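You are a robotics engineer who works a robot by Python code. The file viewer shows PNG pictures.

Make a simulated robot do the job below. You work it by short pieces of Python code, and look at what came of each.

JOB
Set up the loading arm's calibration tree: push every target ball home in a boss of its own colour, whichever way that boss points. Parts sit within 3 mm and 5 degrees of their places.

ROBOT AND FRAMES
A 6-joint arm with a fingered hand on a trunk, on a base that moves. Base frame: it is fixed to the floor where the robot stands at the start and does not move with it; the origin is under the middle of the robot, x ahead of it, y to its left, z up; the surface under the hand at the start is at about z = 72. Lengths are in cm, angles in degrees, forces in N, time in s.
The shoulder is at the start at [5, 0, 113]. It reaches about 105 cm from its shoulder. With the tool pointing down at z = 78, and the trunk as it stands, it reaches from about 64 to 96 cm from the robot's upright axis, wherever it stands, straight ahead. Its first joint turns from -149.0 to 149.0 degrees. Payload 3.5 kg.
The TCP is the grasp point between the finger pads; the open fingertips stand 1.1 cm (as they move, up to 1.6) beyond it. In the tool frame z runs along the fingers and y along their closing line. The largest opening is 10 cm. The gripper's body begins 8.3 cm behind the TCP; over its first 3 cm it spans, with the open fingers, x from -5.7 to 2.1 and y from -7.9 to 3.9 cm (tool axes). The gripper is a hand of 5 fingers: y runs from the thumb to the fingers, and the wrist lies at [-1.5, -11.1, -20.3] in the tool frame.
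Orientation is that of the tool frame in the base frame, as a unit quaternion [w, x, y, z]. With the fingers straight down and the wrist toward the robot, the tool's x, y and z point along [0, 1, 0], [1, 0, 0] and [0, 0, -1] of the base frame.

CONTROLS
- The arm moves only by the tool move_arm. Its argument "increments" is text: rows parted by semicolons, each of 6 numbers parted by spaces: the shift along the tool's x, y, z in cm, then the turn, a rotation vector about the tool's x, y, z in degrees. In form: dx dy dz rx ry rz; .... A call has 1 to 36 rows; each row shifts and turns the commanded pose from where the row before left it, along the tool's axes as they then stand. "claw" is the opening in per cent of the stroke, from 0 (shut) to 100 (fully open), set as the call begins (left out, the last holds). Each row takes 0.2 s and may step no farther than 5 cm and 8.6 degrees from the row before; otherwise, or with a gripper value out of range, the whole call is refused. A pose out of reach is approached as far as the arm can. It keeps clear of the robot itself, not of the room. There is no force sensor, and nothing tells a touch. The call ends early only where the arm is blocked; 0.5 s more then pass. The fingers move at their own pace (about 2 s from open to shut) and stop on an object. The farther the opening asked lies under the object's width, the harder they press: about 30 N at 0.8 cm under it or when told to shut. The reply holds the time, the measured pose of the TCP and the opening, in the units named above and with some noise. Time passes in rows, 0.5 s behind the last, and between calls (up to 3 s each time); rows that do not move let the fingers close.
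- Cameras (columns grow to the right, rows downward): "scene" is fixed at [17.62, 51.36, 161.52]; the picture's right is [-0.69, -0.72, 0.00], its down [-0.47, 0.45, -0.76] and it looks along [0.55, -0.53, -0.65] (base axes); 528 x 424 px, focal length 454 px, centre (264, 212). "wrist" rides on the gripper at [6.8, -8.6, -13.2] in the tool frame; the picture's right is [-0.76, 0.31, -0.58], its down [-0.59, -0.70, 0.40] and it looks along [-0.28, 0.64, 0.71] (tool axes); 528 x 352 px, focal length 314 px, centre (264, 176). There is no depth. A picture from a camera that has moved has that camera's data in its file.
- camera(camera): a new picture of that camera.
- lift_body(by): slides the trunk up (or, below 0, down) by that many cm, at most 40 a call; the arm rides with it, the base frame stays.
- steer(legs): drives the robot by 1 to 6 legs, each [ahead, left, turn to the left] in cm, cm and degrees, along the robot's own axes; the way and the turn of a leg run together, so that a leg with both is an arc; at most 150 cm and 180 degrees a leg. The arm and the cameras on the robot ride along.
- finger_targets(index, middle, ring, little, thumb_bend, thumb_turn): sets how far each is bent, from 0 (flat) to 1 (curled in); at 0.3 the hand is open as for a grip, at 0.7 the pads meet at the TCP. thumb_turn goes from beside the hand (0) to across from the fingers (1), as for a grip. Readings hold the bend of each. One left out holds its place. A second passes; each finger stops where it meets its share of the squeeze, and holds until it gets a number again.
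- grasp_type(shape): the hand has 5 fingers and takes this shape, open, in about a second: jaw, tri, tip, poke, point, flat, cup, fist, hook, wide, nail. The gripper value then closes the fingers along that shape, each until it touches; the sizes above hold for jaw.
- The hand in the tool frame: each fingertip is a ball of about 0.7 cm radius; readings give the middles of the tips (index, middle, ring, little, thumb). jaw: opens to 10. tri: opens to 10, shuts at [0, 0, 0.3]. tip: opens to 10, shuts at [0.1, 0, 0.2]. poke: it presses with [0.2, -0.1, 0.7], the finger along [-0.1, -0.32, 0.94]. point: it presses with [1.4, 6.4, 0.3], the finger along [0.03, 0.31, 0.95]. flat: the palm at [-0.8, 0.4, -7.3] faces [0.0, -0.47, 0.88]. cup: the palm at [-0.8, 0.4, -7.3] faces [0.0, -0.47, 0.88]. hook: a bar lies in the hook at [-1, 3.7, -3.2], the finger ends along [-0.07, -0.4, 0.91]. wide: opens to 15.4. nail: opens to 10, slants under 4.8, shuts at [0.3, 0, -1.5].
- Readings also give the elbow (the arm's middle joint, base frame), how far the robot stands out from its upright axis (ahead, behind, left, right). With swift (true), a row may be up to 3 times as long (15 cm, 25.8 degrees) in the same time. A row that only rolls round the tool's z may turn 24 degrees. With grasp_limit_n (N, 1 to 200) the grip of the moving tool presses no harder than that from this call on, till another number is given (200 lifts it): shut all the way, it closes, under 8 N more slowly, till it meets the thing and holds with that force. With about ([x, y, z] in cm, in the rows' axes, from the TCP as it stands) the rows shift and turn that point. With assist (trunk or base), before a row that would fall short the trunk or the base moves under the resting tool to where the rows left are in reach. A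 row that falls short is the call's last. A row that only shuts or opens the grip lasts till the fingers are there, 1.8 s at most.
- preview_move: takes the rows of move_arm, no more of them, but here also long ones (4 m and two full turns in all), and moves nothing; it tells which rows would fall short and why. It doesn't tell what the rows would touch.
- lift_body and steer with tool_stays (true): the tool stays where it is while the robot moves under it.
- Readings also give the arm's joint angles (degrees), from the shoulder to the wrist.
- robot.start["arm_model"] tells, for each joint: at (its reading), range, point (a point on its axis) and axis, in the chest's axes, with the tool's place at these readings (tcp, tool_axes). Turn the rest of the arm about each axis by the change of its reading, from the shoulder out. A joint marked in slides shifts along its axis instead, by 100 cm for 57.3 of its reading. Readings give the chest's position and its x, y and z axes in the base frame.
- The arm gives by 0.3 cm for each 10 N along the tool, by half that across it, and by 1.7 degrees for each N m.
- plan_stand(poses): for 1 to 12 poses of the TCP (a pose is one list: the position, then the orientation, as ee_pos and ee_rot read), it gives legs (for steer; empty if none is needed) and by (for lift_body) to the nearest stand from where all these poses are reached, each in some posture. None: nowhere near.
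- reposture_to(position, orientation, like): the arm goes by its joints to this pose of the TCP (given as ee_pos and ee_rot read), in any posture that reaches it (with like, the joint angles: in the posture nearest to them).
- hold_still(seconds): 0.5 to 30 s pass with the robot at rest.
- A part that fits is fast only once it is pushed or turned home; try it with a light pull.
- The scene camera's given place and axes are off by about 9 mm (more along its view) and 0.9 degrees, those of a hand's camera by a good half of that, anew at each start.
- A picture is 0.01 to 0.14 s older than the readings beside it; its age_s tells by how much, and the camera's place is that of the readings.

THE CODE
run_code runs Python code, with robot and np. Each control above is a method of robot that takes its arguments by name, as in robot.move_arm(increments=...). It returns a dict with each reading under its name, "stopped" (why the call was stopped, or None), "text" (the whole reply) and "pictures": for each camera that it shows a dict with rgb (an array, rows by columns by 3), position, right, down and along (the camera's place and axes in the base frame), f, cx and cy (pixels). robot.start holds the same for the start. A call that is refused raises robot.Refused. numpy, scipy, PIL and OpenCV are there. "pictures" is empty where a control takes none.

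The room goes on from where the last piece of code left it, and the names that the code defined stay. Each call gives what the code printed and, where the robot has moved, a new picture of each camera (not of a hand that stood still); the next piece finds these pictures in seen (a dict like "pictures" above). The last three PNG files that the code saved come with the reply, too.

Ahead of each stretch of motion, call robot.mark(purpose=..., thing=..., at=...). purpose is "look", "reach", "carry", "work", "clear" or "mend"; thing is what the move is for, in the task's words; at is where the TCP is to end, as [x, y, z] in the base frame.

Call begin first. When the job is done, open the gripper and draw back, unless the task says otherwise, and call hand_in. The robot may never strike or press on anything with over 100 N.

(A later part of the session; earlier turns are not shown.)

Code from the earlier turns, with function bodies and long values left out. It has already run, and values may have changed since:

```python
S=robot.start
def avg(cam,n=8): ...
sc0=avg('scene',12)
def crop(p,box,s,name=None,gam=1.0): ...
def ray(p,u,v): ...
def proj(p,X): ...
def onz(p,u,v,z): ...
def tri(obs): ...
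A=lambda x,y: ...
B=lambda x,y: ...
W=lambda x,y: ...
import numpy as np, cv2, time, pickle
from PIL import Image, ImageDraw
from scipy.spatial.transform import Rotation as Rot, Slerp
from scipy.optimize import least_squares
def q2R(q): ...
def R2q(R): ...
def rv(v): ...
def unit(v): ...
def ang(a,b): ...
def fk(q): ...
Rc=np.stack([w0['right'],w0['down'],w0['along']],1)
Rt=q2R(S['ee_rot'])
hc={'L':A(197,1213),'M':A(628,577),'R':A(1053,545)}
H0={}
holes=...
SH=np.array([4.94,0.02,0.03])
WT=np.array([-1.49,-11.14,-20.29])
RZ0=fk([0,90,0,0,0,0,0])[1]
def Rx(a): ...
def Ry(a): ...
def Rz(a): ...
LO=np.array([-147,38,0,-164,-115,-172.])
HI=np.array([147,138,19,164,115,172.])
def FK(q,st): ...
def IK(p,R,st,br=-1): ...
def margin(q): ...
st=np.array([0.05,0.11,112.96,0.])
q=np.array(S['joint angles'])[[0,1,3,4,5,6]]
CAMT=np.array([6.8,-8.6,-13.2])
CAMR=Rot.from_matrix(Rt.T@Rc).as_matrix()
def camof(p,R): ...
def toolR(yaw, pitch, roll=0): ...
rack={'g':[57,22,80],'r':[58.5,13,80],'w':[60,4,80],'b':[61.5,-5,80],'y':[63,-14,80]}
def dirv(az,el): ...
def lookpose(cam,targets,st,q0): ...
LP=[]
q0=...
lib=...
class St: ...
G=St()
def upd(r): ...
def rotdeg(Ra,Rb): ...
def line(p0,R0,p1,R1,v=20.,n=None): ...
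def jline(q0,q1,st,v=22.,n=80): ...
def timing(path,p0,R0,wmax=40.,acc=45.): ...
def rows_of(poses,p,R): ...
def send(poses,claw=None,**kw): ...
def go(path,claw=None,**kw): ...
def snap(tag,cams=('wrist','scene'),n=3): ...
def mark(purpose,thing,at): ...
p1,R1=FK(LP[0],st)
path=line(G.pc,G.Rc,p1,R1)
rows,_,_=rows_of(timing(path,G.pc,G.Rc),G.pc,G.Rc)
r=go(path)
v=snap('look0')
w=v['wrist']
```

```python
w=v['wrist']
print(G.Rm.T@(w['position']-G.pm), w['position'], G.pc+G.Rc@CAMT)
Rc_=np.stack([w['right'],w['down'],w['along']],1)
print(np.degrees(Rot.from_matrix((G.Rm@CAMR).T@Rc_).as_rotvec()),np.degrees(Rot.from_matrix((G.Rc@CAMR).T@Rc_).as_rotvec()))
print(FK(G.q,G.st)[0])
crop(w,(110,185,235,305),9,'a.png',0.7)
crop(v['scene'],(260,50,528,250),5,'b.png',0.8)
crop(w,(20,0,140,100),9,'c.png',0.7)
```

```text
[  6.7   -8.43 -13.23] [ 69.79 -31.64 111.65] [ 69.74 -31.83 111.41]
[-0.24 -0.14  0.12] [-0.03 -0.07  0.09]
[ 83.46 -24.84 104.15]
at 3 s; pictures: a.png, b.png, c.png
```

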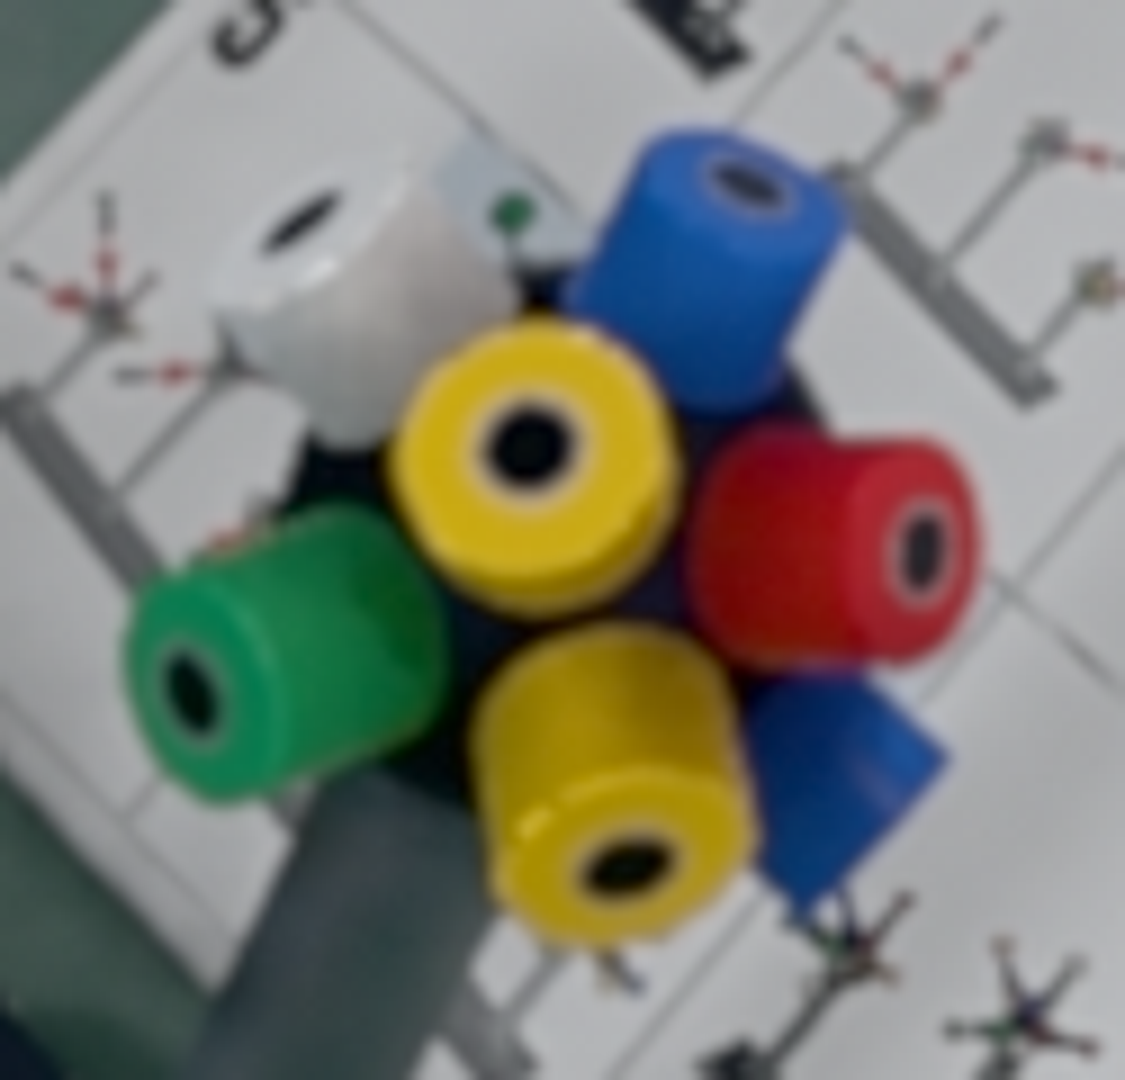

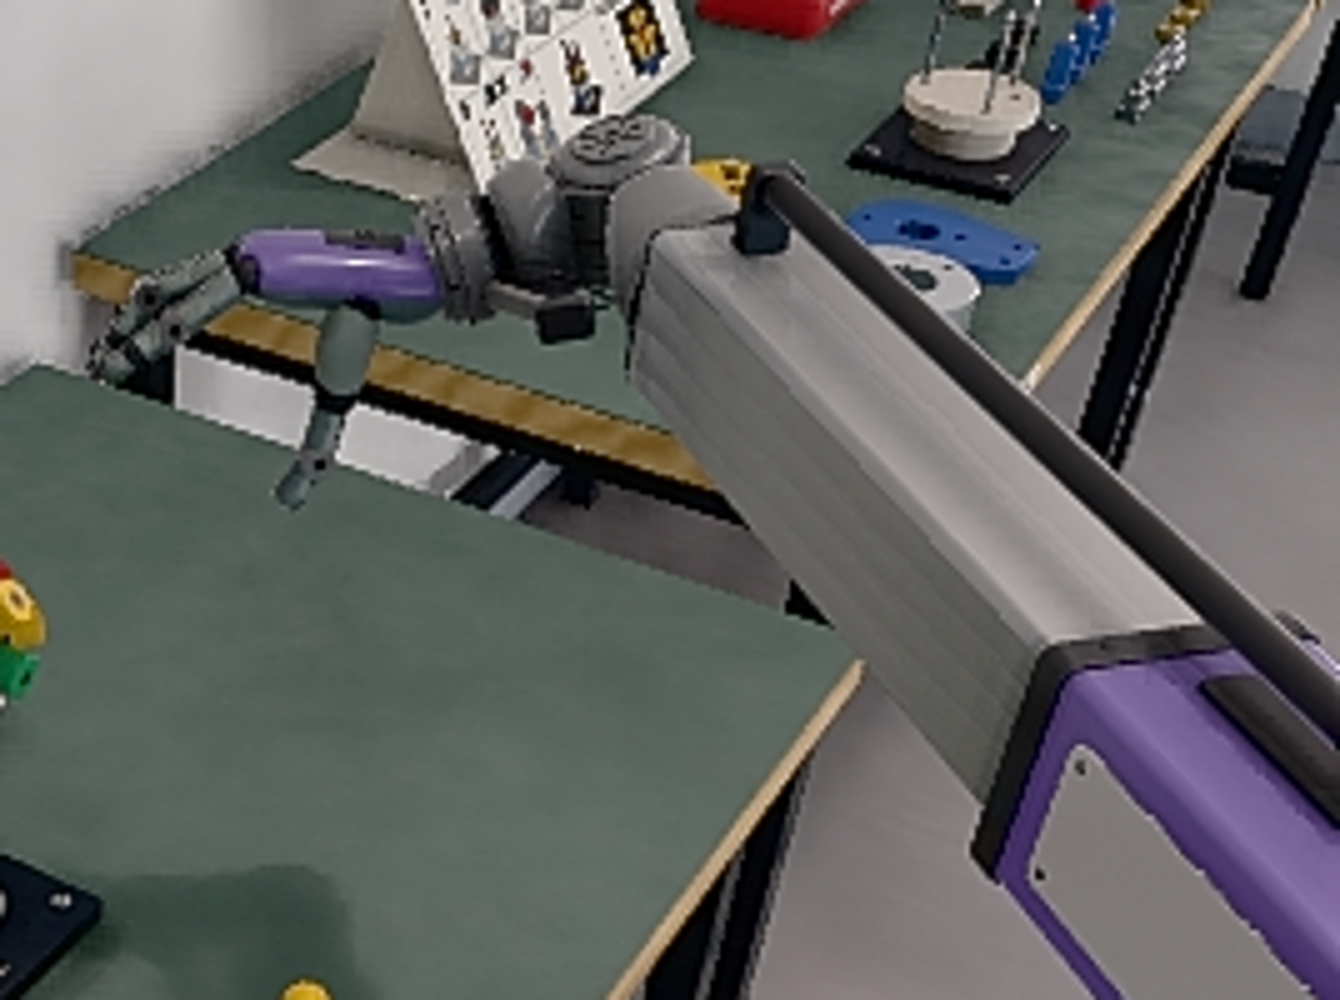

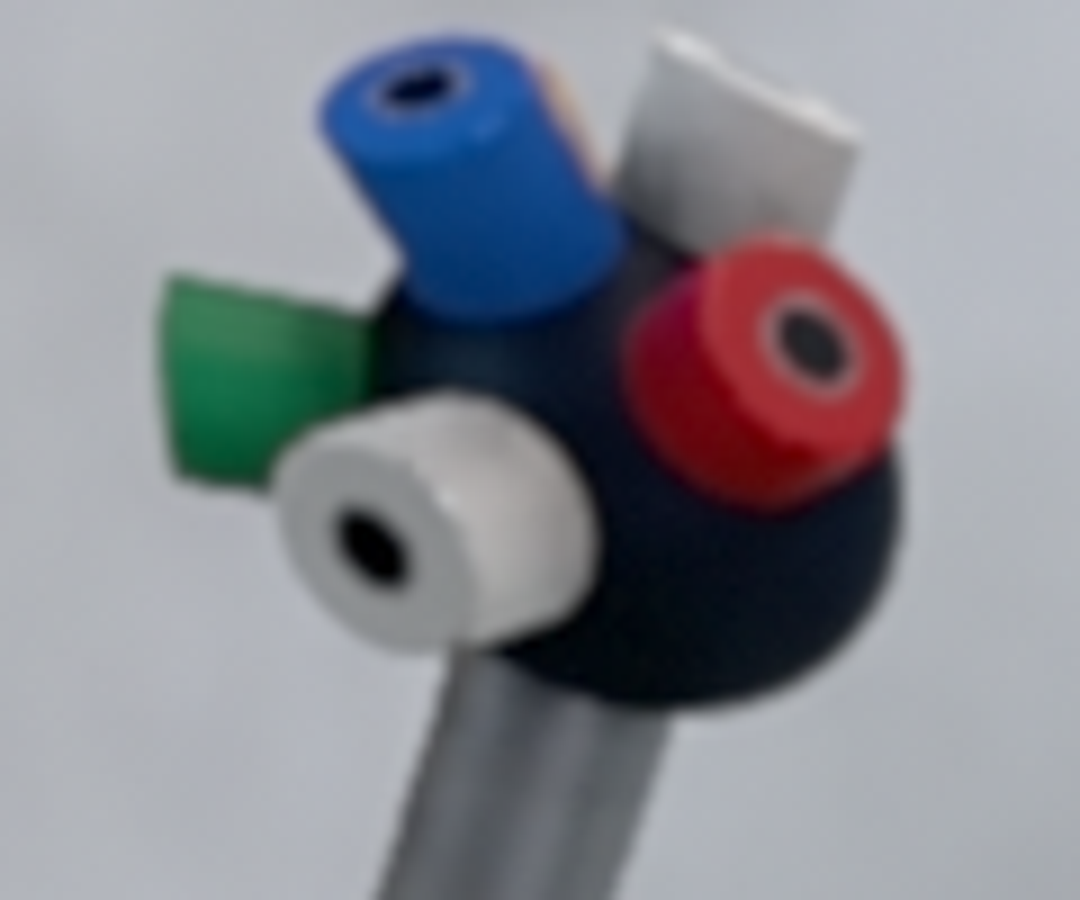

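```python
q1=lookpose(np.array([60,-8,114]),[(H0['R'],(185,290),15),(H0['M'],(95,85),20)],st,LP[1])
p1,R1=FK(q1,st); c=camof(p1,R1); print(q1,p1,{k:proj(c,H0[k]).round() for k in H0})
path=line(G.pc,G.Rc,p1,R1)
print(np.min([margin(IK(a[0],a[1],st)) for a in path],0))
mark('look','bosses of the right and middle hubs',p1)
r=go(path)
v=snap('look1'); w=v['wrist']
def diag(v):
    w=v['wrist'];Rc_=np.stack([w['right'],w['down'],w['along']],1)
    Rt_=Rc_@CAMR.T; pt=w['position']-Rt_@CAMT
    print('cam-derived vs cmd',pt-v['pc'],np.degrees(Rot.from_matrix(Rt_@v['Rc'].T).as_rotvec()),'| read vs cmd',v['pm']-v['pc'],np.degrees(Rot.from_matrix(v['Rm']@v['Rc'].T).as_rotvec()))
for u in G.views: diag(u)
crop(w,(0,0,264,352),4,'a.png',0.7)
```

```text
[ 19.    97.48   3.46  49.4  -43.83 -58.44] [ 74.85 -10.85 108.75] {'L': array([-176.,   -6.]), 'M': array([93., 78.]), 'R': array([187., 294.])}
[114.65  40.52   2.14  93.56  32.42  98.44]
rows 7 t 5.5 pos [ 74.77 -10.86 108.98] err(tool) [-0.    0.06 -0.24] rot [-0.03 -0.02 -0.35] gap 9.99 q [ 18.9  97.9   3.3  49.1 -44.  -58.2]  
cam-derived vs cmd [-0.09  0.02 -0.06] [ 0.08  0.08 -0.  ] | read vs cmd [0. 0. 0.] [0.08 0.08 0.  ]
cam-derived vs cmd [0.04 0.2  0.23] [0.06 0.1  0.01] | read vs cmd [-0.11  0.22  0.21] [ 0.1  -0.19  0.05]
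cam-derived vs cmd [-0.18  0.1   0.13] [-0.18  0.17 -0.01] | read vs cmd [-0.08 -0.01  0.23] [-0.19 -0.06  0.29]
at 6 s; pictures: scene, wrist, a.png
```

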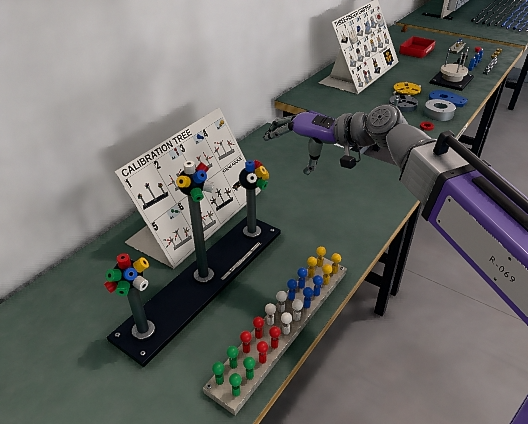

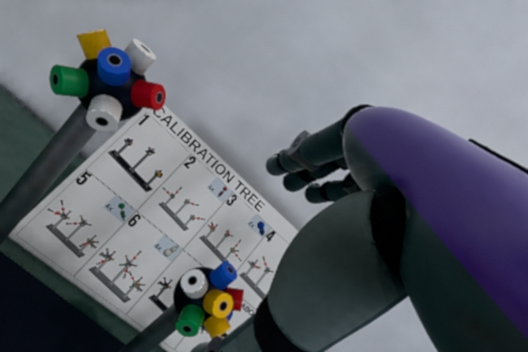

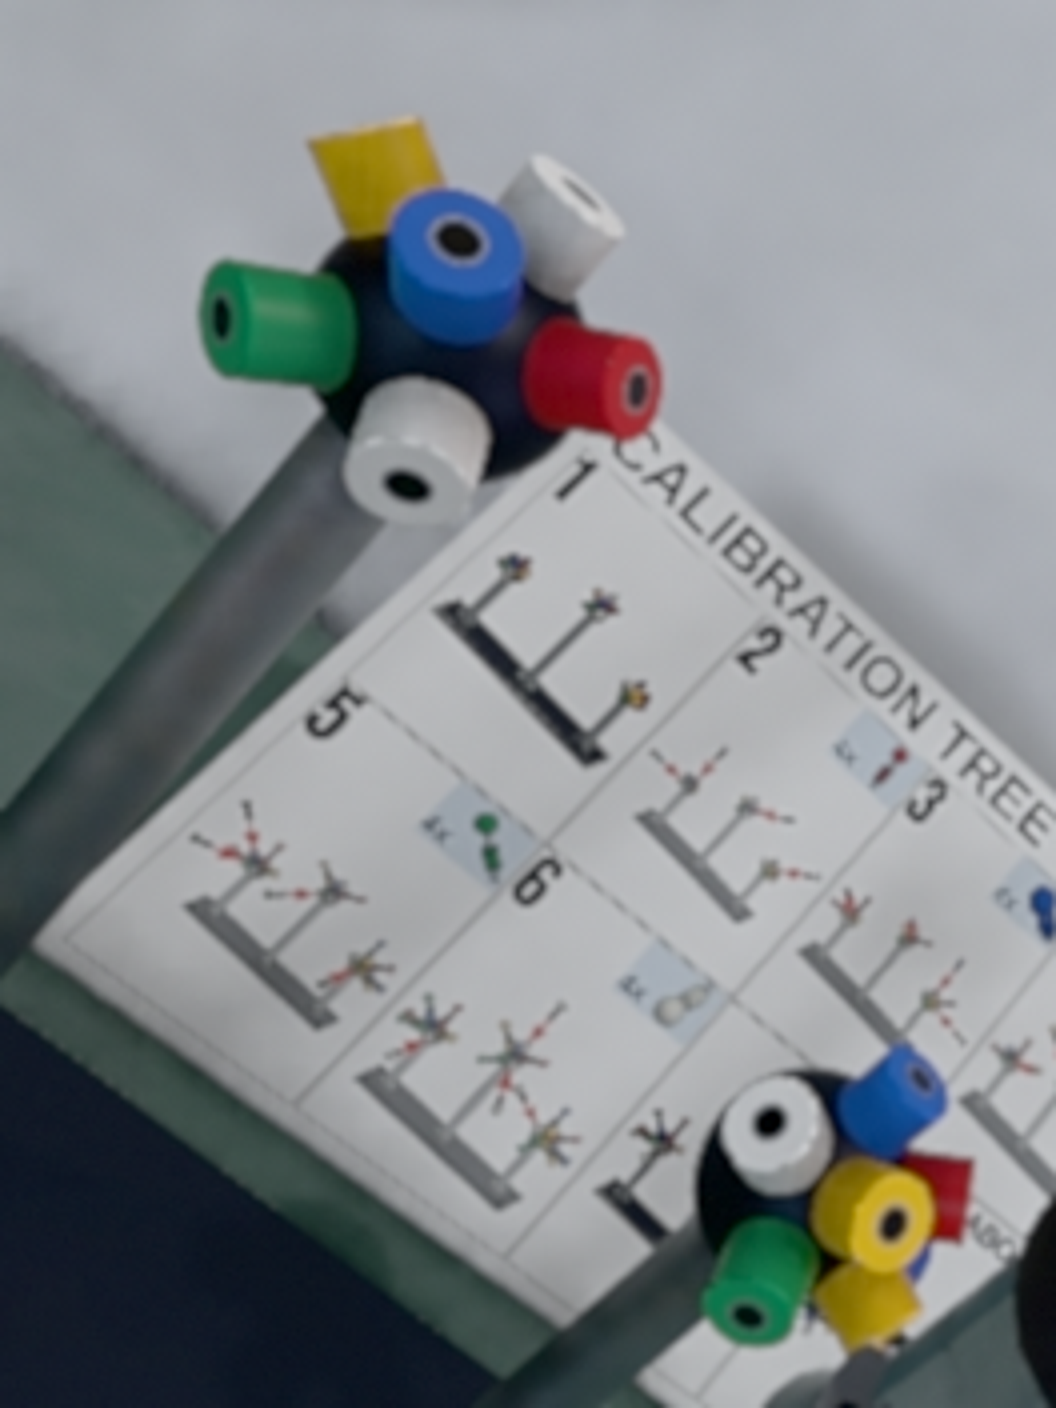

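```python
q2=lookpose(np.array([59,24,112]),[(H0['L'],(85,200),20),(H0['M'],(265,55),15)],st,LP[2])
p1,R1=FK(q2,st); c=camof(p1,R1); print(q2,p1,c['position'],{k:proj(c,H0[k]).round() for k in H0})
path=jline(IK(G.pc,G.Rc,st),q2,st)
tips0=np.array(S['fingertips'])
print(np.min([margin(IK(a[0],a[1],st)) for a in path],0), {k:min(np.min(np.linalg.norm(a[0]+tips0@a[1].T-H0[k],axis=1)) for a in path) for k in H0})
rows,_,_=rows_of(timing(path,G.pc,G.Rc),G.pc,G.Rc)
print(robot.preview_move(increments='; '.join(rows))['text'])
```

```text
[-24.62  92.86   1.   -40.61 -55.05  92.47] [ 67.81  18.85 100.56] [ 59.93  26.09 113.97] {'L': array([ 75., 208.]), 'M': array([273.,  50.]), 'R': array([360., 105.])}
[122.38  40.58   1.75 115.72  59.95  79.53] {'L': np.float64(18.515308178921543), 'M': np.float64(9.114668012239044), 'R': np.float64(18.351407995328508)}
every row is in reach
fingertips at the last pose, as now bent (base frame): [[71.7, 15.4, 101.8], [71.1, 14.2, 100.7], [69.9, 13.0, 100.1], [67.9, 11.8, 101.1], [63.9, 23.2, 99.6]]
at 6 s; pictures: scene, wrist
```

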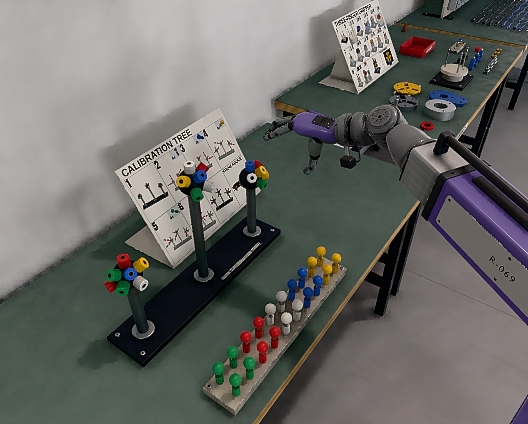

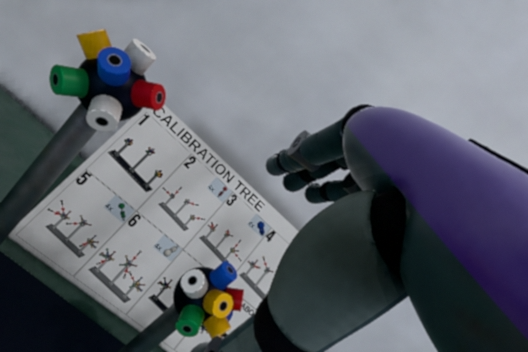

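```python
lib=r'''
from scipy.ndimage import gaussian_filter
def rays(p,U,V):
    return p['right']*((U-p['cx'])/p['f'])[...,None]+p['down']*((V-p['cy'])/p['f'])[...,None]+p['along']
def fit_hole(p,X,n,uv0=None,rh=0.4,rr=0.55,rf=1.0,sig=0.8,full=False):
    c=proj(p,X); uv0=c if uv0 is None else np.array(uv0,float)
    rad=int(rf*p['f']/((X-p['position'])@p['along'])*1.3)+3; ss=4
    u0,v0=int(uv0[0])-rad,int(uv0[1])-rad; N=2*rad+1
    if u0<0 or v0<0 or u0+N>p['rgb'].shape[1] or v0+N>p['rgb'].shape[0]:
        img=np.pad(p['rgb'],((60,60),(60,60),(0,0)),mode='edge')[v0+60:v0+60+N,u0+60:u0+60+N]
    else: img=p['rgb'][v0:v0+N,u0:u0+N]
    g=(np.arange(N*ss)+0.5)/ss; U,V=np.meshgrid(u0+g,v0+g)
    def rmap(uv):
        D=rays(p,U-(uv[0]-c[0]),V-(uv[1]-c[1])); t=((X-p['position'])@n)/(D@n)
        return np.linalg.norm(p['position']+D*t[...,None]-X,axis=-1)
    def soft(r,r0):
        gy,gx=np.gradient(r); return np.clip((r0-r)/(np.hypot(gx,gy)+1e-6)+0.5,0,1)
    def dn(m): return gaussian_filter(m,sig*ss,mode='nearest').reshape(N,ss,N,ss).mean((1,3))
    uv=uv0.copy()
    for it in range(2):
        r=rmap(uv); Wt=dn(soft(r,rf)); Wt=np.clip((Wt-0.4)/0.5,0,1); m=Wt>0
        if m.sum()<6: Wt=dn(soft(r,rf)); Wt=np.clip(Wt/Wt.max()-0.4,0,1); m=Wt>0
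        def res(x):
            r=rmap(x); h=dn(soft(r,rh)); k=dn(soft(r,rr))
            Am=np.stack([h[m],(k-h)[m],1-k[m]],1)*Wt[m][:,None]; y=img[m]*Wt[m][:,None]
            lam=0.15; Am=np.r_[Am,[[0,lam,0]]]; y=np.r_[y,[[130*lam]*3]]
            co=np.linalg.lstsq(Am,y,rcond=None)[0]; res.co=co
            return (Am@co-y).ravel()
        s=least_squares(res,uv,diff_step=None,x_scale=1,method='lm',max_nfev=25,jac=lambda x:np.stack([(res(x+e)-res(x-e))/0.1 for e in np.eye(2)*0.05],1)); uv=s.x
    rms=np.sqrt(np.mean(res(uv)**2))
    return (uv,rms,res.co) if full else uv
'''
open('lib3.py','w').write(lib); exec(lib)
V0,V1,V2=G.views
C9=lambda x,y:(110+x/9,185+y/9); D9=lambda x,y:(20+x/9,y/9); F4=lambda x,y:(x/4,y/4)
clicks={'scene':{k+'.'+n:A(*xy) for k in holes for n,xy in holes[k].items() if k+'.'+n not in('L.r2','M.r','M.w2','R.r','R.y2')},
 0:{'R.y1':W(452,484),'R.w':W(318,404),'R.g':W(368,561),'R.b1':W(475,357),'R.r':W(586,463),'R.y2':W(530,577)},
 1:{'R.y1':C9(529,448),'R.w':C9(303,222),'R.g':C9(193,692),'R.b1':C9(746,184),'R.r':C9(923,553),'R.y2':C9(629,868),'M.b':D9(418,88),'M.r':D9(813,348),'M.w2':D9(373,548)},
 2:{'M.b':F4(459,239),'M.r':F4(637,389),'M.w2':F4(407,485),'M.g':F4(221,317),'M.w1':F4(579,192),'R.w':F4(769,1122),'R.y1':F4(892,1224),'R.g':F4(749,1314),'R.b1':F4(920,1080)}}
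names=[k+'.'+n for k in holes for n in holes[k]]+['R.b2']
RB=5.0
X0={}
for nm in names:
    k,n=nm.split('.')
    if nm=='R.b2': X0[nm]=H0[k]+RB*unit([0.17,-0.97,-0.2]); continue
    d=ray(sc0,*A(*holes[k][n])); o=sc0['position']-H0[k]; b=d@o; disc=b*b-(o@o-RB**2)
    X0[nm]=H0[k]+RB*unit(o+d*(-b-np.sqrt(max(disc,0))))
for vi in clicks:
    p=sc0 if vi=='scene' else G.views[vi]['wrist']
    for nm,uv in clicks[vi].items():
        n=unit(X0[nm]-H0[nm[0]])
        u,rms,co=fit_hole(p,X0[nm],n,uv,sig=0.4 if vi=='scene' else 0.8,full=True)
        print(vi,nm,u,u-uv,round(rms,1),round(ang(n,p['position']-X0[nm])),co.round().tolist())
```

```text
scene L.r1 [122.79 257.46] [-0.07 -0.11] 6.7 42 [[32.0, -10.0, -10.0], [180.0, 74.0, 77.0], [159.0, 31.0, 33.0]]
scene L.y [144.73 262.37] [ 0.01 -0.06] 18.5 51 [[29.0, -2.0, -8.0], [232.0, 186.0, 65.0], [215.0, 169.0, 56.0]]
scene L.g1 [109.53 275.57] [0.1  0.28] 5.3 46 [[-9.0, 6.0, -7.0], [49.0, 101.0, 71.0], [27.0, 103.0, 58.0]]
scene L.b [131.1  273.98] [0.25 0.27] 7.2 6 [[-15.0, -12.0, 4.0], [117.0, 138.0, 189.0], [26.0, 72.0, 154.0]]
scene L.w [144.01 285.92] [0.01 0.35] 22.0 54 [[-15.0, -15.0, -16.0], [146.0, 145.0, 141.0], [191.0, 190.0, 186.0]]
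scene L.g2 [121.59 292.36] [0.02 0.22] 6.0 52 [[-6.0, -2.0, -11.0], [22.0, 86.0, 51.0], [16.0, 95.0, 52.0]]
scene M.w1 [189.01 163.41] [0.15 0.13] 13.3 55 [[-16.0, -21.0, -23.0], [200.0, 188.0, 173.0], [218.0, 207.0, 197.0]]
scene M.b [202.47 175.18] [0.33 0.03] 7.1 38 [[-11.0, -12.0, 14.0], [70.0, 105.0, 161.0], [31.0, 67.0, 142.0]]
scene M.y [181.12 181.5 ] [-0.02  0.07] 11.2 21 [[5.0, -9.0, -11.0], [152.0, 119.0, 43.0], [181.0, 139.0, 30.0]]
scene M.g [198.64 198.34] [0.21 0.34] 10.2 50 [[-4.0, 0.0, -10.0], [16.0, 85.0, 49.0], [19.0, 79.0, 44.0]]
scene R.b1 [249.89 162.64] [0.17 0.22] 7.1 53 [[-8.0, 2.0, 46.0], [67.0, 107.0, 165.0], [41.0, 68.0, 127.0]]
scene R.y1 [263.35 169.97] [-0.22  0.25] 14.9 53 [[75.0, 44.0, -2.0], [186.0, 147.0, 77.0], [231.0, 187.0, 88.0]]
scene R.w [252.21 178.05] [0.07 0.19] 12.6 5 [[-24.0, -25.0, -25.0], [139.0, 134.0, 129.0], [204.0, 199.0, 193.0]]
scene R.g [265.22 185.73] [0.22 0.02] 7.6 59 [[-10.0, 10.0, -12.0], [30.0, 111.0, 71.0], [30.0, 93.0, 58.0]]
0 R.y1 [90.49 97.12] [0.09 0.32] 3.0 10 [[17.0, 9.0, -4.0], [181.0, 150.0, 93.0], [180.0, 142.0, 20.0]]
0 R.w [63.67 80.97] [0.07 0.17] 3.1 50 [[9.0, 10.0, 11.0], [151.0, 155.0, 160.0], [153.0, 156.0, 159.0]]
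0 R.g [ 73.48 112.71] [-0.12  0.51] 3.4 61 [[-4.0, 30.0, 8.0], [12.0, 82.0, 53.0], [10.0, 81.0, 46.0]]
0 R.b1 [95.25 71.57] [0.25 0.17] 7.9 40 [[12.0, 16.0, 35.0], [64.0, 80.0, 139.0], [30.0, 58.0, 124.0]]
0 R.r [111.19  91.72] [-6.01 -0.88] 15.1 22 [[119.0, 10.0, 16.0], [125.0, -4.0, 3.0], [112.0, 31.0, 35.0]]
0 R.y2 [102.72 112.75] [-3.28 -2.65] 15.0 34 [[166.0, 130.0, 14.0], [133.0, 97.0, -26.0], [135.0, 107.0, 24.0]]
1 R.y1 [168.89 234.71] [ 0.11 -0.06] 4.8 20 [[-0.0, 1.0, 1.0], [148.0, 127.0, 109.0], [182.0, 143.0, 14.0]]
1 R.w [143.54 209.71] [-0.13  0.04] 4.0 72 [[14.0, 16.0, 19.0], [124.0, 127.0, 132.0], [160.0, 163.0, 167.0]]
1 R.g [131.25 262.21] [-0.19  0.33] 7.8 60 [[-1.0, 7.0, 4.0], [43.0, 82.0, 65.0], [15.0, 87.0, 51.0]]
1 R.b1 [193.25 205.48] [0.36 0.04] 7.0 63 [[23.0, 28.0, 42.0], [80.0, 88.0, 134.0], [33.0, 63.0, 131.0]]
1 R.r [212.6  246.34] [ 0.05 -0.1 ] 30.9 32 [[54.0, 34.0, 38.0], [142.0, 43.0, 48.0], [132.0, 45.0, 49.0]]
1 R.y2 [179.76 281.44] [-0.13 -0.  ] 25.2 26 [[31.0, 25.0, 12.0], [148.0, 116.0, 24.0], [141.0, 117.0, 36.0]]
1 M.b [66.62  9.81] [0.17 0.04] 10.9 62 [[5.0, 10.0, 30.0], [62.0, 79.0, 138.0], [28.0, 61.0, 131.0]]
1 M.r [110.35  38.37] [ 0.02 -0.29] 6.4 29 [[21.0, 17.0, 20.0], [129.0, 73.0, 78.0], [130.0, 25.0, 30.0]]
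1 M.w2 [61.49 60.99] [0.05 0.1 ] 3.5 39 [[-1.0, -1.0, -0.0], [91.0, 93.0, 95.0], [108.0, 111.0, 113.0]]
2 M.b [114.73  60.18] [-0.02  0.43] 5.0 30 [[13.0, 13.0, 14.0], [90.0, 100.0, 144.0], [22.0, 60.0, 139.0]]
2 M.r [159.55  97.69] [0.3  0.44] 21.0 51 [[45.0, 31.0, 35.0], [142.0, 56.0, 61.0], [134.0, 41.0, 47.0]]
2 M.w2 [101.9 121.7] [0.15 0.45] 3.3 42 [[-1.0, 1.0, 2.0], [111.0, 114.0, 118.0], [124.0, 128.0, 131.0]]
2 M.g [55.43 79.65] [0.18 0.4 ] 19.0 63 [[4.0, 17.0, 13.0], [20.0, 72.0, 46.0], [25.0, 82.0, 54.0]]
2 M.w1 [145.49  48.54] [0.74 0.54] 6.7 73 [[105.0, 106.0, 108.0], [175.0, 174.0, 175.0], [180.0, 180.0, 182.0]]
2 R.w [192.49 280.59] [0.24 0.09] 2.5 25 [[0.0, 1.0, 2.0], [146.0, 149.0, 154.0], [160.0, 163.0, 167.0]]
2 R.y1 [223.35 306.2 ] [0.35 0.2 ] 6.1 31 [[20.0, 15.0, 10.0], [182.0, 151.0, 88.0], [185.0, 146.0, 22.0]]
2 R.g [187.03 329.23] [-0.22  0.73] 17.2 45 [[5.0, 15.0, 12.0], [27.0, 89.0, 59.0], [23.0, 89.0, 56.0]]
2 R.b1 [230.37 269.84] [ 0.37 -0.16] 15.3 57 [[30.0, 35.0, 55.0], [58.0, 74.0, 134.0], [46.0, 73.0, 136.0]]
at 6 s; pictures: none, as the robot has not moved
```

```python
lib=r'''
from scipy.sparse import lil_matrix
def posemean(v):
    w=v['wrist'];Rc_=Rot.from_matrix(np.stack([w['right'],w['down'],w['along']],1)).as_matrix()
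    Rt_=Rc_@CAMR.T; pt=w['position']-Rt_@CAMT
    R=Rot.from_matrix([Rt_,v['Rm']]).mean().as_matrix()
    return (pt+v['pm'])/2,R
SC_R=Rot.from_matrix(np.stack([sc0['right'],sc0['down'],sc0['along']],1)).as_matrix(); SC_P=sc0['position'].copy()
def mkcam(pos,Rc,f,cx,cy,rgb=None): return dict(position=pos,right=Rc[:,0],down=Rc[:,1],along=Rc[:,2],f=f,cx=cx,cy=cy,rgb=rgb)
def scam(P,rgb=None):
    x=P['sc']; return mkcam(SC_P+x[:3],SC_R@rv(np.radians(x[3:])),453.5,264.,212.,rgb)
def vpose(P,i):
    p,R=G.views[i]['prior']; x=P.get(('v',i),np.zeros(6)); return p+x[:3],rv(np.radians(x[3:]))@R
def wcam_pose(P,p,R,rgb=None):
    x=P['he']; return mkcam(p+R@(CAMT+x[:3]),R@CAMR@rv(np.radians(x[3:])),313.8,264.,176.,rgb)
def cam(P,i):
    if i=='scene': return scam(P,sc0['rgb'])
    return wcam_pose(P,*vpose(P,i),G.views[i]['wrist']['rgb'])
def point(P,nm):
    if ('p',nm) in P: return P[('p',nm)]
    if nm in 'LMR': return P[('h',nm)]
    return P[('h',nm[0])]+P['RB'][0]*unit(P[('n',nm)])
def solve(P,resf,keys=None,loss='soft_l1',**kw):
    keys=keys or list(P); sz=[len(P[k]) for k in keys]; ix=np.r_[0,np.cumsum(sz)]
    def un(x):
        Q=dict(P); Q.update({k:x[ix[i]:ix[i+1]] for i,k in enumerate(keys)}); return Q
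    s=least_squares(lambda x:resf(un(x)),np.concatenate([P[k] for k in keys]).astype(float),loss=loss,f_scale=2.0,**kw)
    C=np.linalg.pinv(s.jac.T@s.jac); sd=np.sqrt(np.diag(C))
    return un(s.x),{k:sd[ix[i]:ix[i+1]] for i,k in enumerate(keys)},s
def bares(P):
    r=[P['sc']/[.7,.7,.7,.6,.6,.6],P['he']/[.35,.35,.35,.4,.4,.4]]
    for k in P:
        if k[0]=='v': r.append(P[k]/G.views[k[1]].get('sd',np.array([.07,.07,.07,.1,.1,.1])))
        if k[0]=='n': r.append([(np.linalg.norm(P[k])-1)*100]); r.append((P[k]-N0[k[1]])/1.0)
    for vi in OBS:
        c=cam(P,vi); ks=list(OBS[vi])
        if not ks: continue
        X=np.array([point(P,nm) for nm in ks]); o=np.array([OBS[vi][nm] for nm in ks])
        r.append(((proj(c,X)-o[:,:2])/o[:,2:]).ravel())
    return np.concatenate(r)
'''
open('lib4.py','w').write(lib); exec(lib)
for v in G.views: v['prior']=posemean(v)
N0={nm:unit(X0[nm]-H0[nm[0]]) for nm in names}
N0['R.r']=unit([0.1,-0.85,0.5]);N0['R.y2']=unit([-0.4,-0.9,-0.2])
P={'sc':np.zeros(6),'he':np.zeros(6),'RB':np.array([5.0])}
for k in 'LMR': P[('h',k)]=H0[k].copy()
for nm in names: P[('n',nm)]=N0[nm].copy()
for i in range(3): P[('v',i)]=np.zeros(6)
OBS={vi:{nm:np.r_[uv,0.4,0.4] for nm,uv in clicks[vi].items()} for vi in clicks}
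OBS['scene']['L']=np.r_[hc['L'],1,1]
def extra(P): 
    return np.r_[bares(P),(P[('h','L')]+P[('h','R')]-2*P[('h','M')])[:2]/1.0,(P[('h','L')]-P[('h','R')])[2]/1.]
P,sd,s=solve(P,extra)
def refit(vi,nms=None,verbose=True):
    c=cam(P,vi)
    for nm in nms or [k for k in OBS[vi] if k in names]:
        X=point(P,nm);n=unit(P[('n',nm)])
        uv0=OBS.setdefault(vi,{}).get(nm,proj(c,X))[:2]
        u,rms,co=fit_hole(c,X,n,uv0,sig=0.4 if vi=='scene' else 0.8,full=True)
        a=ang(n,c['position']-X); sg=(0.15 if vi=='scene' else 0.12)*(1 if a<62 else 2.5)
        OBS[vi][nm]=np.r_[u,sg,sg]
        if verbose: print(vi,nm,u,'res',u-proj(c,X),'rms',round(rms,1),'ang',round(a))
for vi in clicks: refit(vi,verbose=False)
P,sd,s=solve(P,extra)
for vi in clicks: refit(vi)
for k in P: print(k,P[k],sd[k])
```

```text
scene L.r1 [122.81 257.49] res [-0.  0.] rms 6.7 ang 45
scene L.y [144.73 262.39] res [-0. -0.] rms 16.8 ang 54
scene L.g1 [109.54 275.58] res [ 0. -0.] rms 5.7 ang 48
scene L.b [131.1 274. ] res [0. 0.] rms 7.4 ang 7
scene L.w [144.02 285.93] res [-0. -0.] rms 19.2 ang 59
scene L.g2 [121.58 292.38] res [-0. -0.] rms 5.7 ang 56
scene M.w1 [189.01 163.44] res [-0.02  0.05] rms 11.7 ang 57
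scene M.b [202.47 175.21] res [ 0.03 -0.08] rms 7.1 ang 36
scene M.y [181.12 181.52] res [ 0. -0.] rms 11.4 ang 27
scene M.g [198.65 198.36] res [ 0.01 -0.  ] rms 7.0 ang 54
scene R.b1 [249.86 162.68] res [-0.01  0.05] rms 6.4 ang 57
scene R.y1 [263.35 169.99] res [-0.01 -0.02] rms 13.5 ang 57
scene R.w [252.21 178.08] res [-0.  0.] rms 12.7 ang 6
scene R.g [265.19 185.76] res [0.09 0.01] rms 6.7 ang 66
0 R.y1 [90.47 97.14] res [-0.01  0.  ] rms 3.2 ang 12
0 R.w [63.65 80.98] res [-0.03 -0.  ] rms 3.1 ang 48
0 R.g [ 73.48 112.71] res [0.1  0.15] rms 2.9 ang 63
0 R.b1 [95.2  71.58] res [-0.03 -0.02] rms 5.9 ang 41
0 R.r [117.45  93.17] res [ 0.11 -0.02] rms 9.2 ang 57
0 R.y2 [105.85 115.8 ] res [-0.18  0.1 ] rms 8.0 ang 67
1 R.y1 [168.89 234.76] res [0.02 0.02] rms 4.7 ang 13
1 R.w [143.54 209.74] res [0.12 0.07] rms 6.4 ang 68
1 R.g [131.26 262.24] res [-0.04  0.01] rms 5.2 ang 57
1 R.b1 [193.25 205.5 ] res [ 0.03 -0.03] rms 7.4 ang 61
1 R.r [212.62 246.37] res [-0.05 -0.01] rms 7.3 ang 53
1 R.y2 [179.81 281.54] res [ 0.02 -0.  ] rms 5.6 ang 48
1 M.b [66.59  9.84] res [-0.04 -0.04] rms 7.5 ang 64
1 M.r [110.31  38.4 ] res [-0.02 -0.  ] rms 3.6 ang 32
1 M.w2 [61.47 61.02] res [0.03 0.  ] rms 3.3 ang 41
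2 M.b [114.71  60.15] res [-0.01  0.  ] rms 2.9 ang 31
2 M.r [159.46  97.63] res [0.04 0.01] rms 6.5 ang 58
2 M.w2 [101.88 121.69] res [-0.02 -0.01] rms 3.9 ang 43
2 M.g [55.32 79.64] res [-0.03 -0.01] rms 8.3 ang 67
2 M.w1 [145.47  48.57] res [-0.01  0.1 ] rms 3.5 ang 78
2 R.w [192.5  280.59] res [0.01 0.  ] rms 2.2 ang 22
2 R.y1 [223.37 306.19] res [-0.02 -0.02] rms 4.3 ang 36
2 R.g [187.04 329.21] res [ 0.02 -0.03] rms 5.2 ang 51
2 R.b1 [230.38 269.83] res [0.01 0.05] rms 8.3 ang 60
sc [-0.13  0.31  0.14  0.73  0.08  0.2 ] [0.5  0.45 0.5  0.25 0.25 0.32]
he [-0.08  0.31 -0.1  -0.37 -0.23 -0.04] [0.21 0.23 0.2  0.22 0.18 0.2 ]
RB [4.84] [0.04]
('h', 'L') [82.82 27.27 92.62] [0.72 0.37 0.78]
('h', 'M') [ 86.49   6.88 103.56] [0.18 0.16 0.26]
('h', 'R') [ 90.14 -13.73  92.55] [0.21 0.18 0.27]
('n', 'L.r1') [-0.02  0.04  1.  ] [0.06 0.04 0.01]
('n', 'L.y') [-0.51 -0.61  0.6 ] [0.04 0.06 0.04]
('n', 'L.g1') [-0.13  0.81  0.58] [0.06 0.03 0.04]
('n', 'L.b') [-0.74  0.16  0.66] [0.03 0.04 0.03]
('n', 'L.w') [-0.99 -0.13 -0.1 ] [0.02 0.05 0.08]
('n', 'L.g2') [-0.68  0.73 -0.06] [0.04 0.03 0.07]
('n', 'L.r2') [ 0.04  0.97 -0.22] [1.   0.22 0.98]
('n', 'M.w1') [ 0. -0.  1.] [0.01 0.01 0.01]
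('n', 'M.r') [-0.07 -0.82  0.57] [0.01 0.01 0.01]
('n', 'M.b') [-0.73 -0.13  0.67] [0.01 0.01 0.01]
('n', 'M.y') [-0.35  0.74  0.58] [0.02 0.01 0.01]
('n', 'M.g') [-0.91  0.32 -0.25] [0.01 0.01 0.01]
('n', 'M.w2') [-0.74 -0.62 -0.26] [0.01 0.01 0.01]
('n', 'R.b1') [-0.   -0.01  1.  ] [0.01 0.01 0.01]
('n', 'R.r') [ 0.14 -0.78  0.61] [0.01 0.01 0.01]
('n', 'R.y1') [-0.64 -0.38  0.67] [0.01 0.01 0.01]
('n', 'R.w') [-0.67  0.46  0.57] [0.01 0.01 0.01]
('n', 'R.g') [-0.98 -0.18 -0.09] [0.01 0.01 0.01]
('n', 'R.y2') [-0.42 -0.91 -0.01] [0.01 0.01 0.01]
('n', 'R.b2') [ 0.17 -0.97 -0.2 ] [0.99 0.26 0.98]
('v', 0) [ 0.01 -0.   -0.02 -0.    0.01 -0.02] [0.07 0.07 0.07 0.09 0.09 0.09]
('v', 1) [ 0.01 -0.01 -0.   -0.02 -0.01  0.01] [0.06 0.07 0.06 0.09 0.09 0.09]
('v', 2) [-0.01  0.    0.02  0.02  0.01  0.  ] [0.06 0.07 0.06 0.09 0.09 0.09]
at 6 s; pictures: none, as the robot has not moved
```

```python
H0={k:P[('h',k)].copy() for k in 'LMR'}
q2=lookpose(np.array([59,23,112]),[(H0['L'],(85,200),20),(H0['M'],(255,58),15)],st,LP[2])
p1,R1=FK(q2,st); c=camof(p1,R1); print(q2,p1,c['position'],{k:proj(c,H0[k]).round() for k in H0})
path=jline(IK(G.pc,G.Rc,st),q2,st)
print({k:min(np.min(np.linalg.norm(a[0]+tips0@a[1].T-H0[k],axis=1)) for a in path) for k in H0})
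mark('look','bosses of the left hub',p1)
r=go(path,claw=42)
print(r['text'])
v=snap('look2'); v['prior']=posemean(v); diag(v)
crop(v['wrist'],(0,0,330,270),4,'a.png',0.7)
```

```text
[-24.85  93.06   1.   -42.99 -55.78  95.6 ] [ 68.01  18.37 101.19] [ 60.07  25.89 114.41] {'L': array([ 72., 212.]), 'M': array([266.,  51.]), 'R': array([349., 103.])}
{'L': np.float64(19.281314077186934), 'M': np.float64(9.810398826514234), 'R': np.float64(19.51883943271371)}
rows 14 t 8.8 pos [ 67.8   18.58 101.4 ] err(tool) [ 0.12 -0.26 -0.23] rot [-0.02  0.02 -0.09] gap 4.13 q [-25.1  93.4   0.9 -43.  -56.1  95.5]  
clock: 8.8
ee_pos: [67.8, 18.58, 101.4]
ee_rot: [-0.021, 0.892, 0.353, 0.283]
finger_gap: 4.13
shape: jaw
bend: [0.54, 0.53, 0.53, 0.56, 0.53, 1.0]
fingertips: [[0.57, 2.81, 0.41], [-1.08, 2.76, 0.34], [-2.65, 2.91, 0.09], [-4.21, 2.79, -1.19], [0.05, -2.93, 0.29]]
joint angles: [-25.1, 93.4, 0.0, 0.9, -43.0, -56.1, 95.5]
elbow: [40.86, 16.73, 115.14]
joints allow a turn about the tool's z of: [100.0, 0.0]
trunk travel left (down, up): [-62.5, 8.5]
robot x, y, heading: [0.2, -0.38, -0.1]
stands out: [71.4, 31.0, 31.0, 31.0]
chest position: [0.07, 0.11, 112.86]
chest axes: [[1.0, 0.0, -0.0005], [0.0, 1.0, -0.0011], [0.0005, 0.0011, 1.0]]
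cam-derived vs cmd [-0.04  0.16  0.15] [ 0.02 -0.05  0.08] | read vs cmd [-0.21  0.21  0.21] [-0.04 -0.05  0.07]
at 9 s; pictures: scene, wrist, a.png
```

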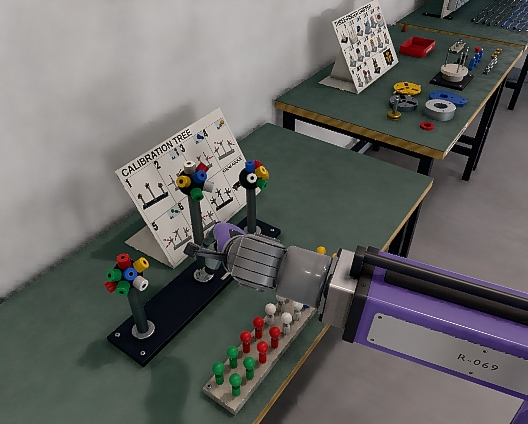

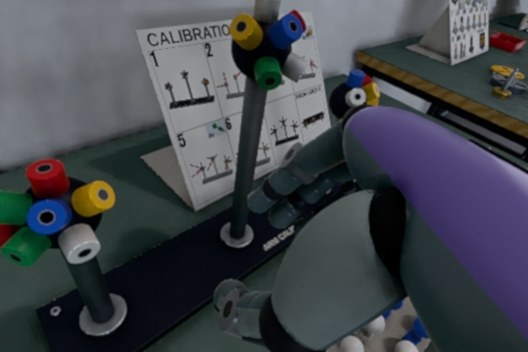

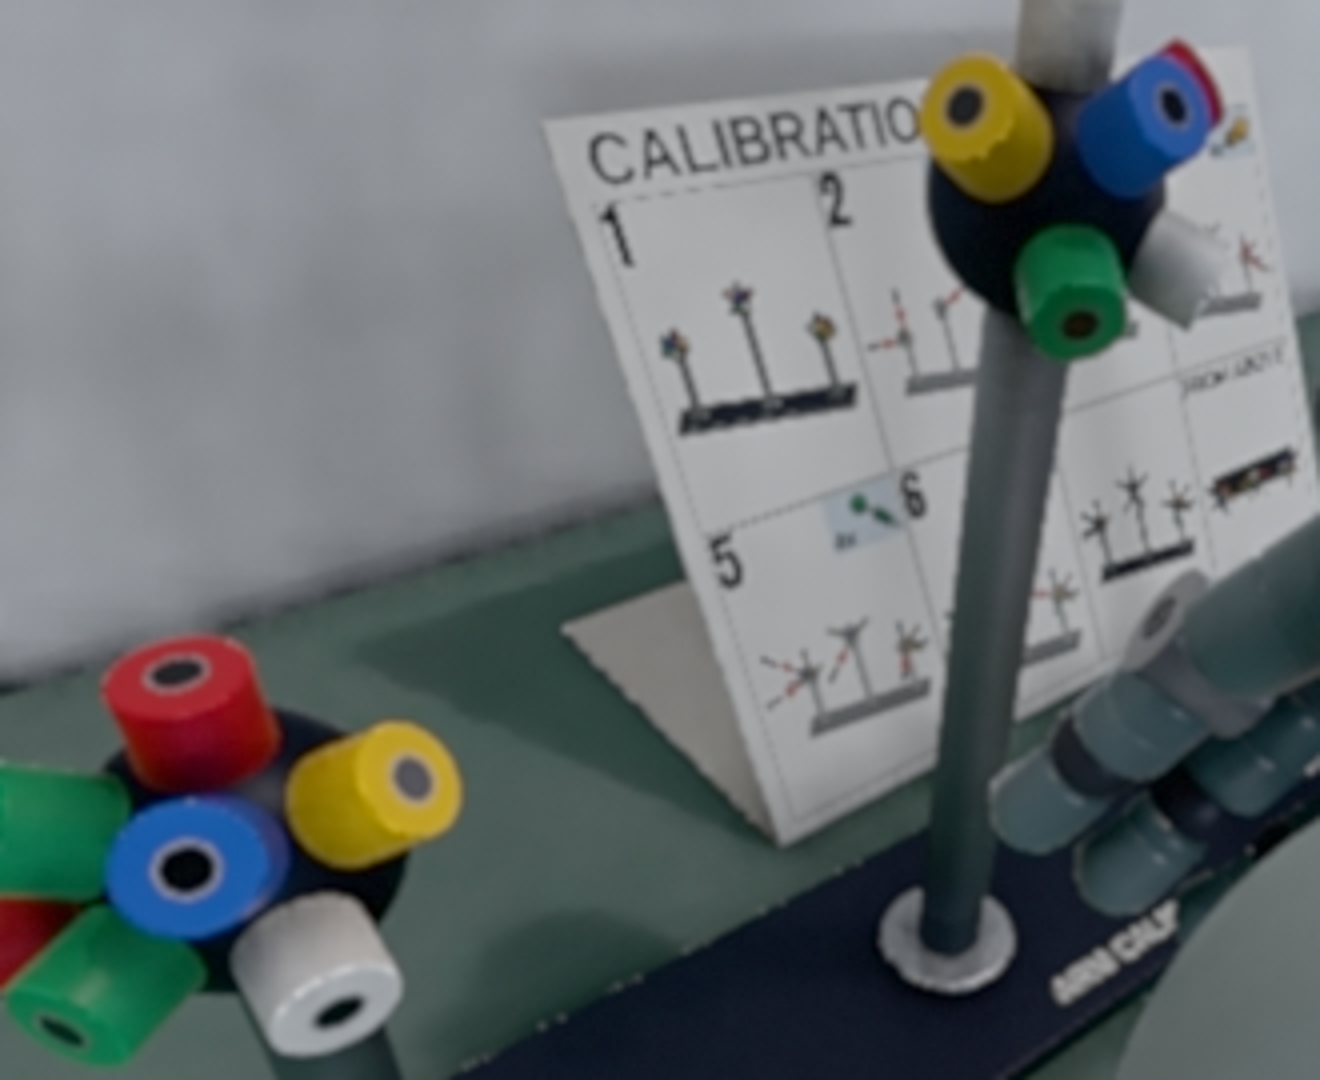

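```python
P[('v',3)]=np.zeros(6)
OBS[3]={nm:np.r_[F4(*xy),.4,.4] for nm,xy in {'L.r1':(177,673),'L.y':(410,778),'L.b':(185,868),'L.w':(338,1012),'L.g2':(61,1029),'M.y':(964,105),'M.b':(1174,105),'M.g':(1078,324),'R.w':(1425,392)}.items()}
OBS['scene'].pop('L',None)
P,sd,s=solve(P,bares); refit(3,verbose=False); refit('scene',verbose=False); P,sd,s=solve(P,bares); refit(3)
def azel(n): n=unit(n); return np.array([np.degrees(np.arctan2(-n[1],-n[0])),np.degrees(np.arcsin(n[2]))])
for k in P: print(k,P[k],sd[k], azel(P[k]) if k[0]=='n' else '')
def circ(C,n,r,m=40):
    a=unit(np.cross(n,[0.3,0.5,0.81]));b=np.cross(n,a);t=np.linspace(0,2*np.pi,m)
    return C+r*(np.cos(t)[:,None]*a+np.sin(t)[:,None]*b)
def overlay(c,box,s,curves,name=None,gam=0.7):
    im=crop(c,box,s,None,gam); d=ImageDraw.Draw(im)
    for X,col in curves:
        X=np.atleast_2d(X)
        if np.min((X-c['position'])@c['along'])<1: continue
        uv=(proj(c,X)-box[:2])*s
        if len(uv)==1: d.line([uv[0,0]-5,uv[0,1],uv[0,0]+5,uv[0,1]],fill=col);d.line([uv[0,0],uv[0,1]-5,uv[0,0],uv[0,1]+5],fill=col)
        else: d.line([tuple(x) for x in uv],fill=col,width=1)
    if name: im.save(name)
    return im
def sph(c,C,r):
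    d=C-c['position'];L=np.linalg.norm(d);n=d/L
    return circ(C-n*r*r/L,n,r*np.sqrt(1-r*r/L/L))
def hubcurves(c,hubs='LMR',rb=1.3,rs=3.0):
    cv=[]
    for nm in names:
        if nm[0] in hubs:
            X=point(P,nm);n=unit(P[('n',nm)]);cv+=[(circ(X,n,rb),'cyan'),(circ(X,n,0.4),'magenta')]
    for k in hubs: cv.append((sph(c,P[('h',k)],rs),'orange'))
    return cv
c=cam(P,1);overlay(c,(110,185,235,305),9,hubcurves(c),'a.png')
c=cam(P,'scene');overlay(c,(98,245,158,305),16,hubcurves(c),'b.png')
c=cam(P,3);crop(c,(320,290,440,352),10,'c.png',0.7)
```

```text
3 L.r1 [ 44.26 168.26] res [-0.    0.02] rms 3.5 ang 53
3 L.y [103.29 194.77] res [0.01 0.01] rms 4.5 ang 45
3 L.b [ 46.79 217.47] res [-0.    0.01] rms 2.7 ang 13
3 L.w [ 84.87 253.14] res [ 0.01 -0.01] rms 5.0 ang 56
3 L.g2 [ 15.54 258.15] res [-0.01 -0.09] rms 3.4 ang 71
3 M.y [241.2   26.68] res [0.01 0.01] rms 3.6 ang 37
3 M.b [293.43  26.6 ] res [0.01 0.02] rms 3.2 ang 51
3 M.g [269.87  81.29] res [-0.03 -0.03] rms 3.1 ang 42
3 R.w [357.79  96.75] res [ 0.01 -0.01] rms 1.9 ang 21
sc [-0.35  0.62  0.49  0.87  0.03  0.39] [0.43 0.32 0.35 0.18 0.18 0.22] 
he [-0.27  0.61 -0.32 -0.32 -0.29 -0.01] [0.12 0.17 0.17 0.15 0.13 0.17] 
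RB [4.84] [0.03] 
('h', 'L') [83.01 27.64 92.94] [0.19 0.16 0.23] 
('h', 'M') [ 86.76   6.85 103.87] [0.09 0.1  0.19] 
('h', 'R') [ 90.4  -13.8   92.84] [0.1  0.12 0.23] 
('n', 'L.r1') [-0.01 -0.    1.  ] [0.02 0.01 0.01] [21.72 89.45]
('n', 'L.y') [-0.47 -0.67  0.57] [0.01 0.02 0.02] [55.   34.74]
('n', 'L.g1') [-0.14  0.78  0.61] [0.02 0.01 0.01] [-79.5   37.88]
('n', 'L.b') [-0.73  0.13  0.67] [0.01 0.01 0.01] [-9.67 41.81]
('n', 'L.w') [-0.98 -0.17 -0.09] [0.01 0.01 0.02] [10.11 -5.31]
('n', 'L.g2') [-0.71  0.7  -0.  ] [0.01 0.01 0.02] [-44.65  -0.17]
('n', 'L.r2') [ 0.04  0.97 -0.22] [1.   0.22 0.98] [-92.33 -12.75]
('n', 'M.w1') [0.01 0.   1.  ] [0.01 0.01 0.01] [-143.88   89.61]
('n', 'M.r') [-0.07 -0.82  0.57] [0.01 0.01 0.01] [84.85 34.94]
('n', 'M.b') [-0.73 -0.13  0.67] [0.01 0.01 0.01] [ 9.92 41.98]
('n', 'M.y') [-0.34  0.75  0.57] [0.01 0.01 0.01] [-65.37  34.91]
('n', 'M.g') [-0.9   0.34 -0.26] [0.01 0.01 0.01] [-20.45 -15.12]
('n', 'M.w2') [-0.74 -0.62 -0.26] [0.01 0.01 0.01] [ 39.83 -15.01]
('n', 'R.b1') [-0. -0.  1.] [0.01 0.01 0.01] [83.1  89.73]
('n', 'R.r') [ 0.14 -0.78  0.61] [0.01 0.01 0.01] [100.1   37.58]
('n', 'R.y1') [-0.64 -0.38  0.67] [0.01 0.01 0.01] [30.27 41.77]
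('n', 'R.w') [-0.67  0.47  0.57] [0.01 0.01 0.01] [-34.65  35.  ]
('n', 'R.g') [-0.98 -0.18 -0.09] [0.01 0.01 0.01] [10.17 -5.21]
('n', 'R.y2') [-0.42 -0.91 -0.01] [0.01 0.01 0.01] [65.1  -0.38]
('n', 'R.b2') [ 0.17 -0.97 -0.2 ] [0.99 0.26 0.98] [ 99.94 -11.48]
('v', 0) [ 0.    0.02 -0.    0.03  0.01  0.01] [0.07 0.07 0.07 0.09 0.09 0.09] 
('v', 1) [ 0.   -0.02  0.   -0.02 -0.01 -0.01] [0.06 0.06 0.05 0.08 0.09 0.08] 
('v', 2) [ 0.01  0.02  0.01  0.   -0.    0.  ] [0.05 0.06 0.05 0.07 0.09 0.09] 
('v', 3) [-0.01 -0.02 -0.01  0.03  0.03 -0.01] [0.07 0.07 0.06 0.09 0.09 0.08]
at 9 s; pictures: a.png, b.png, c.png
```

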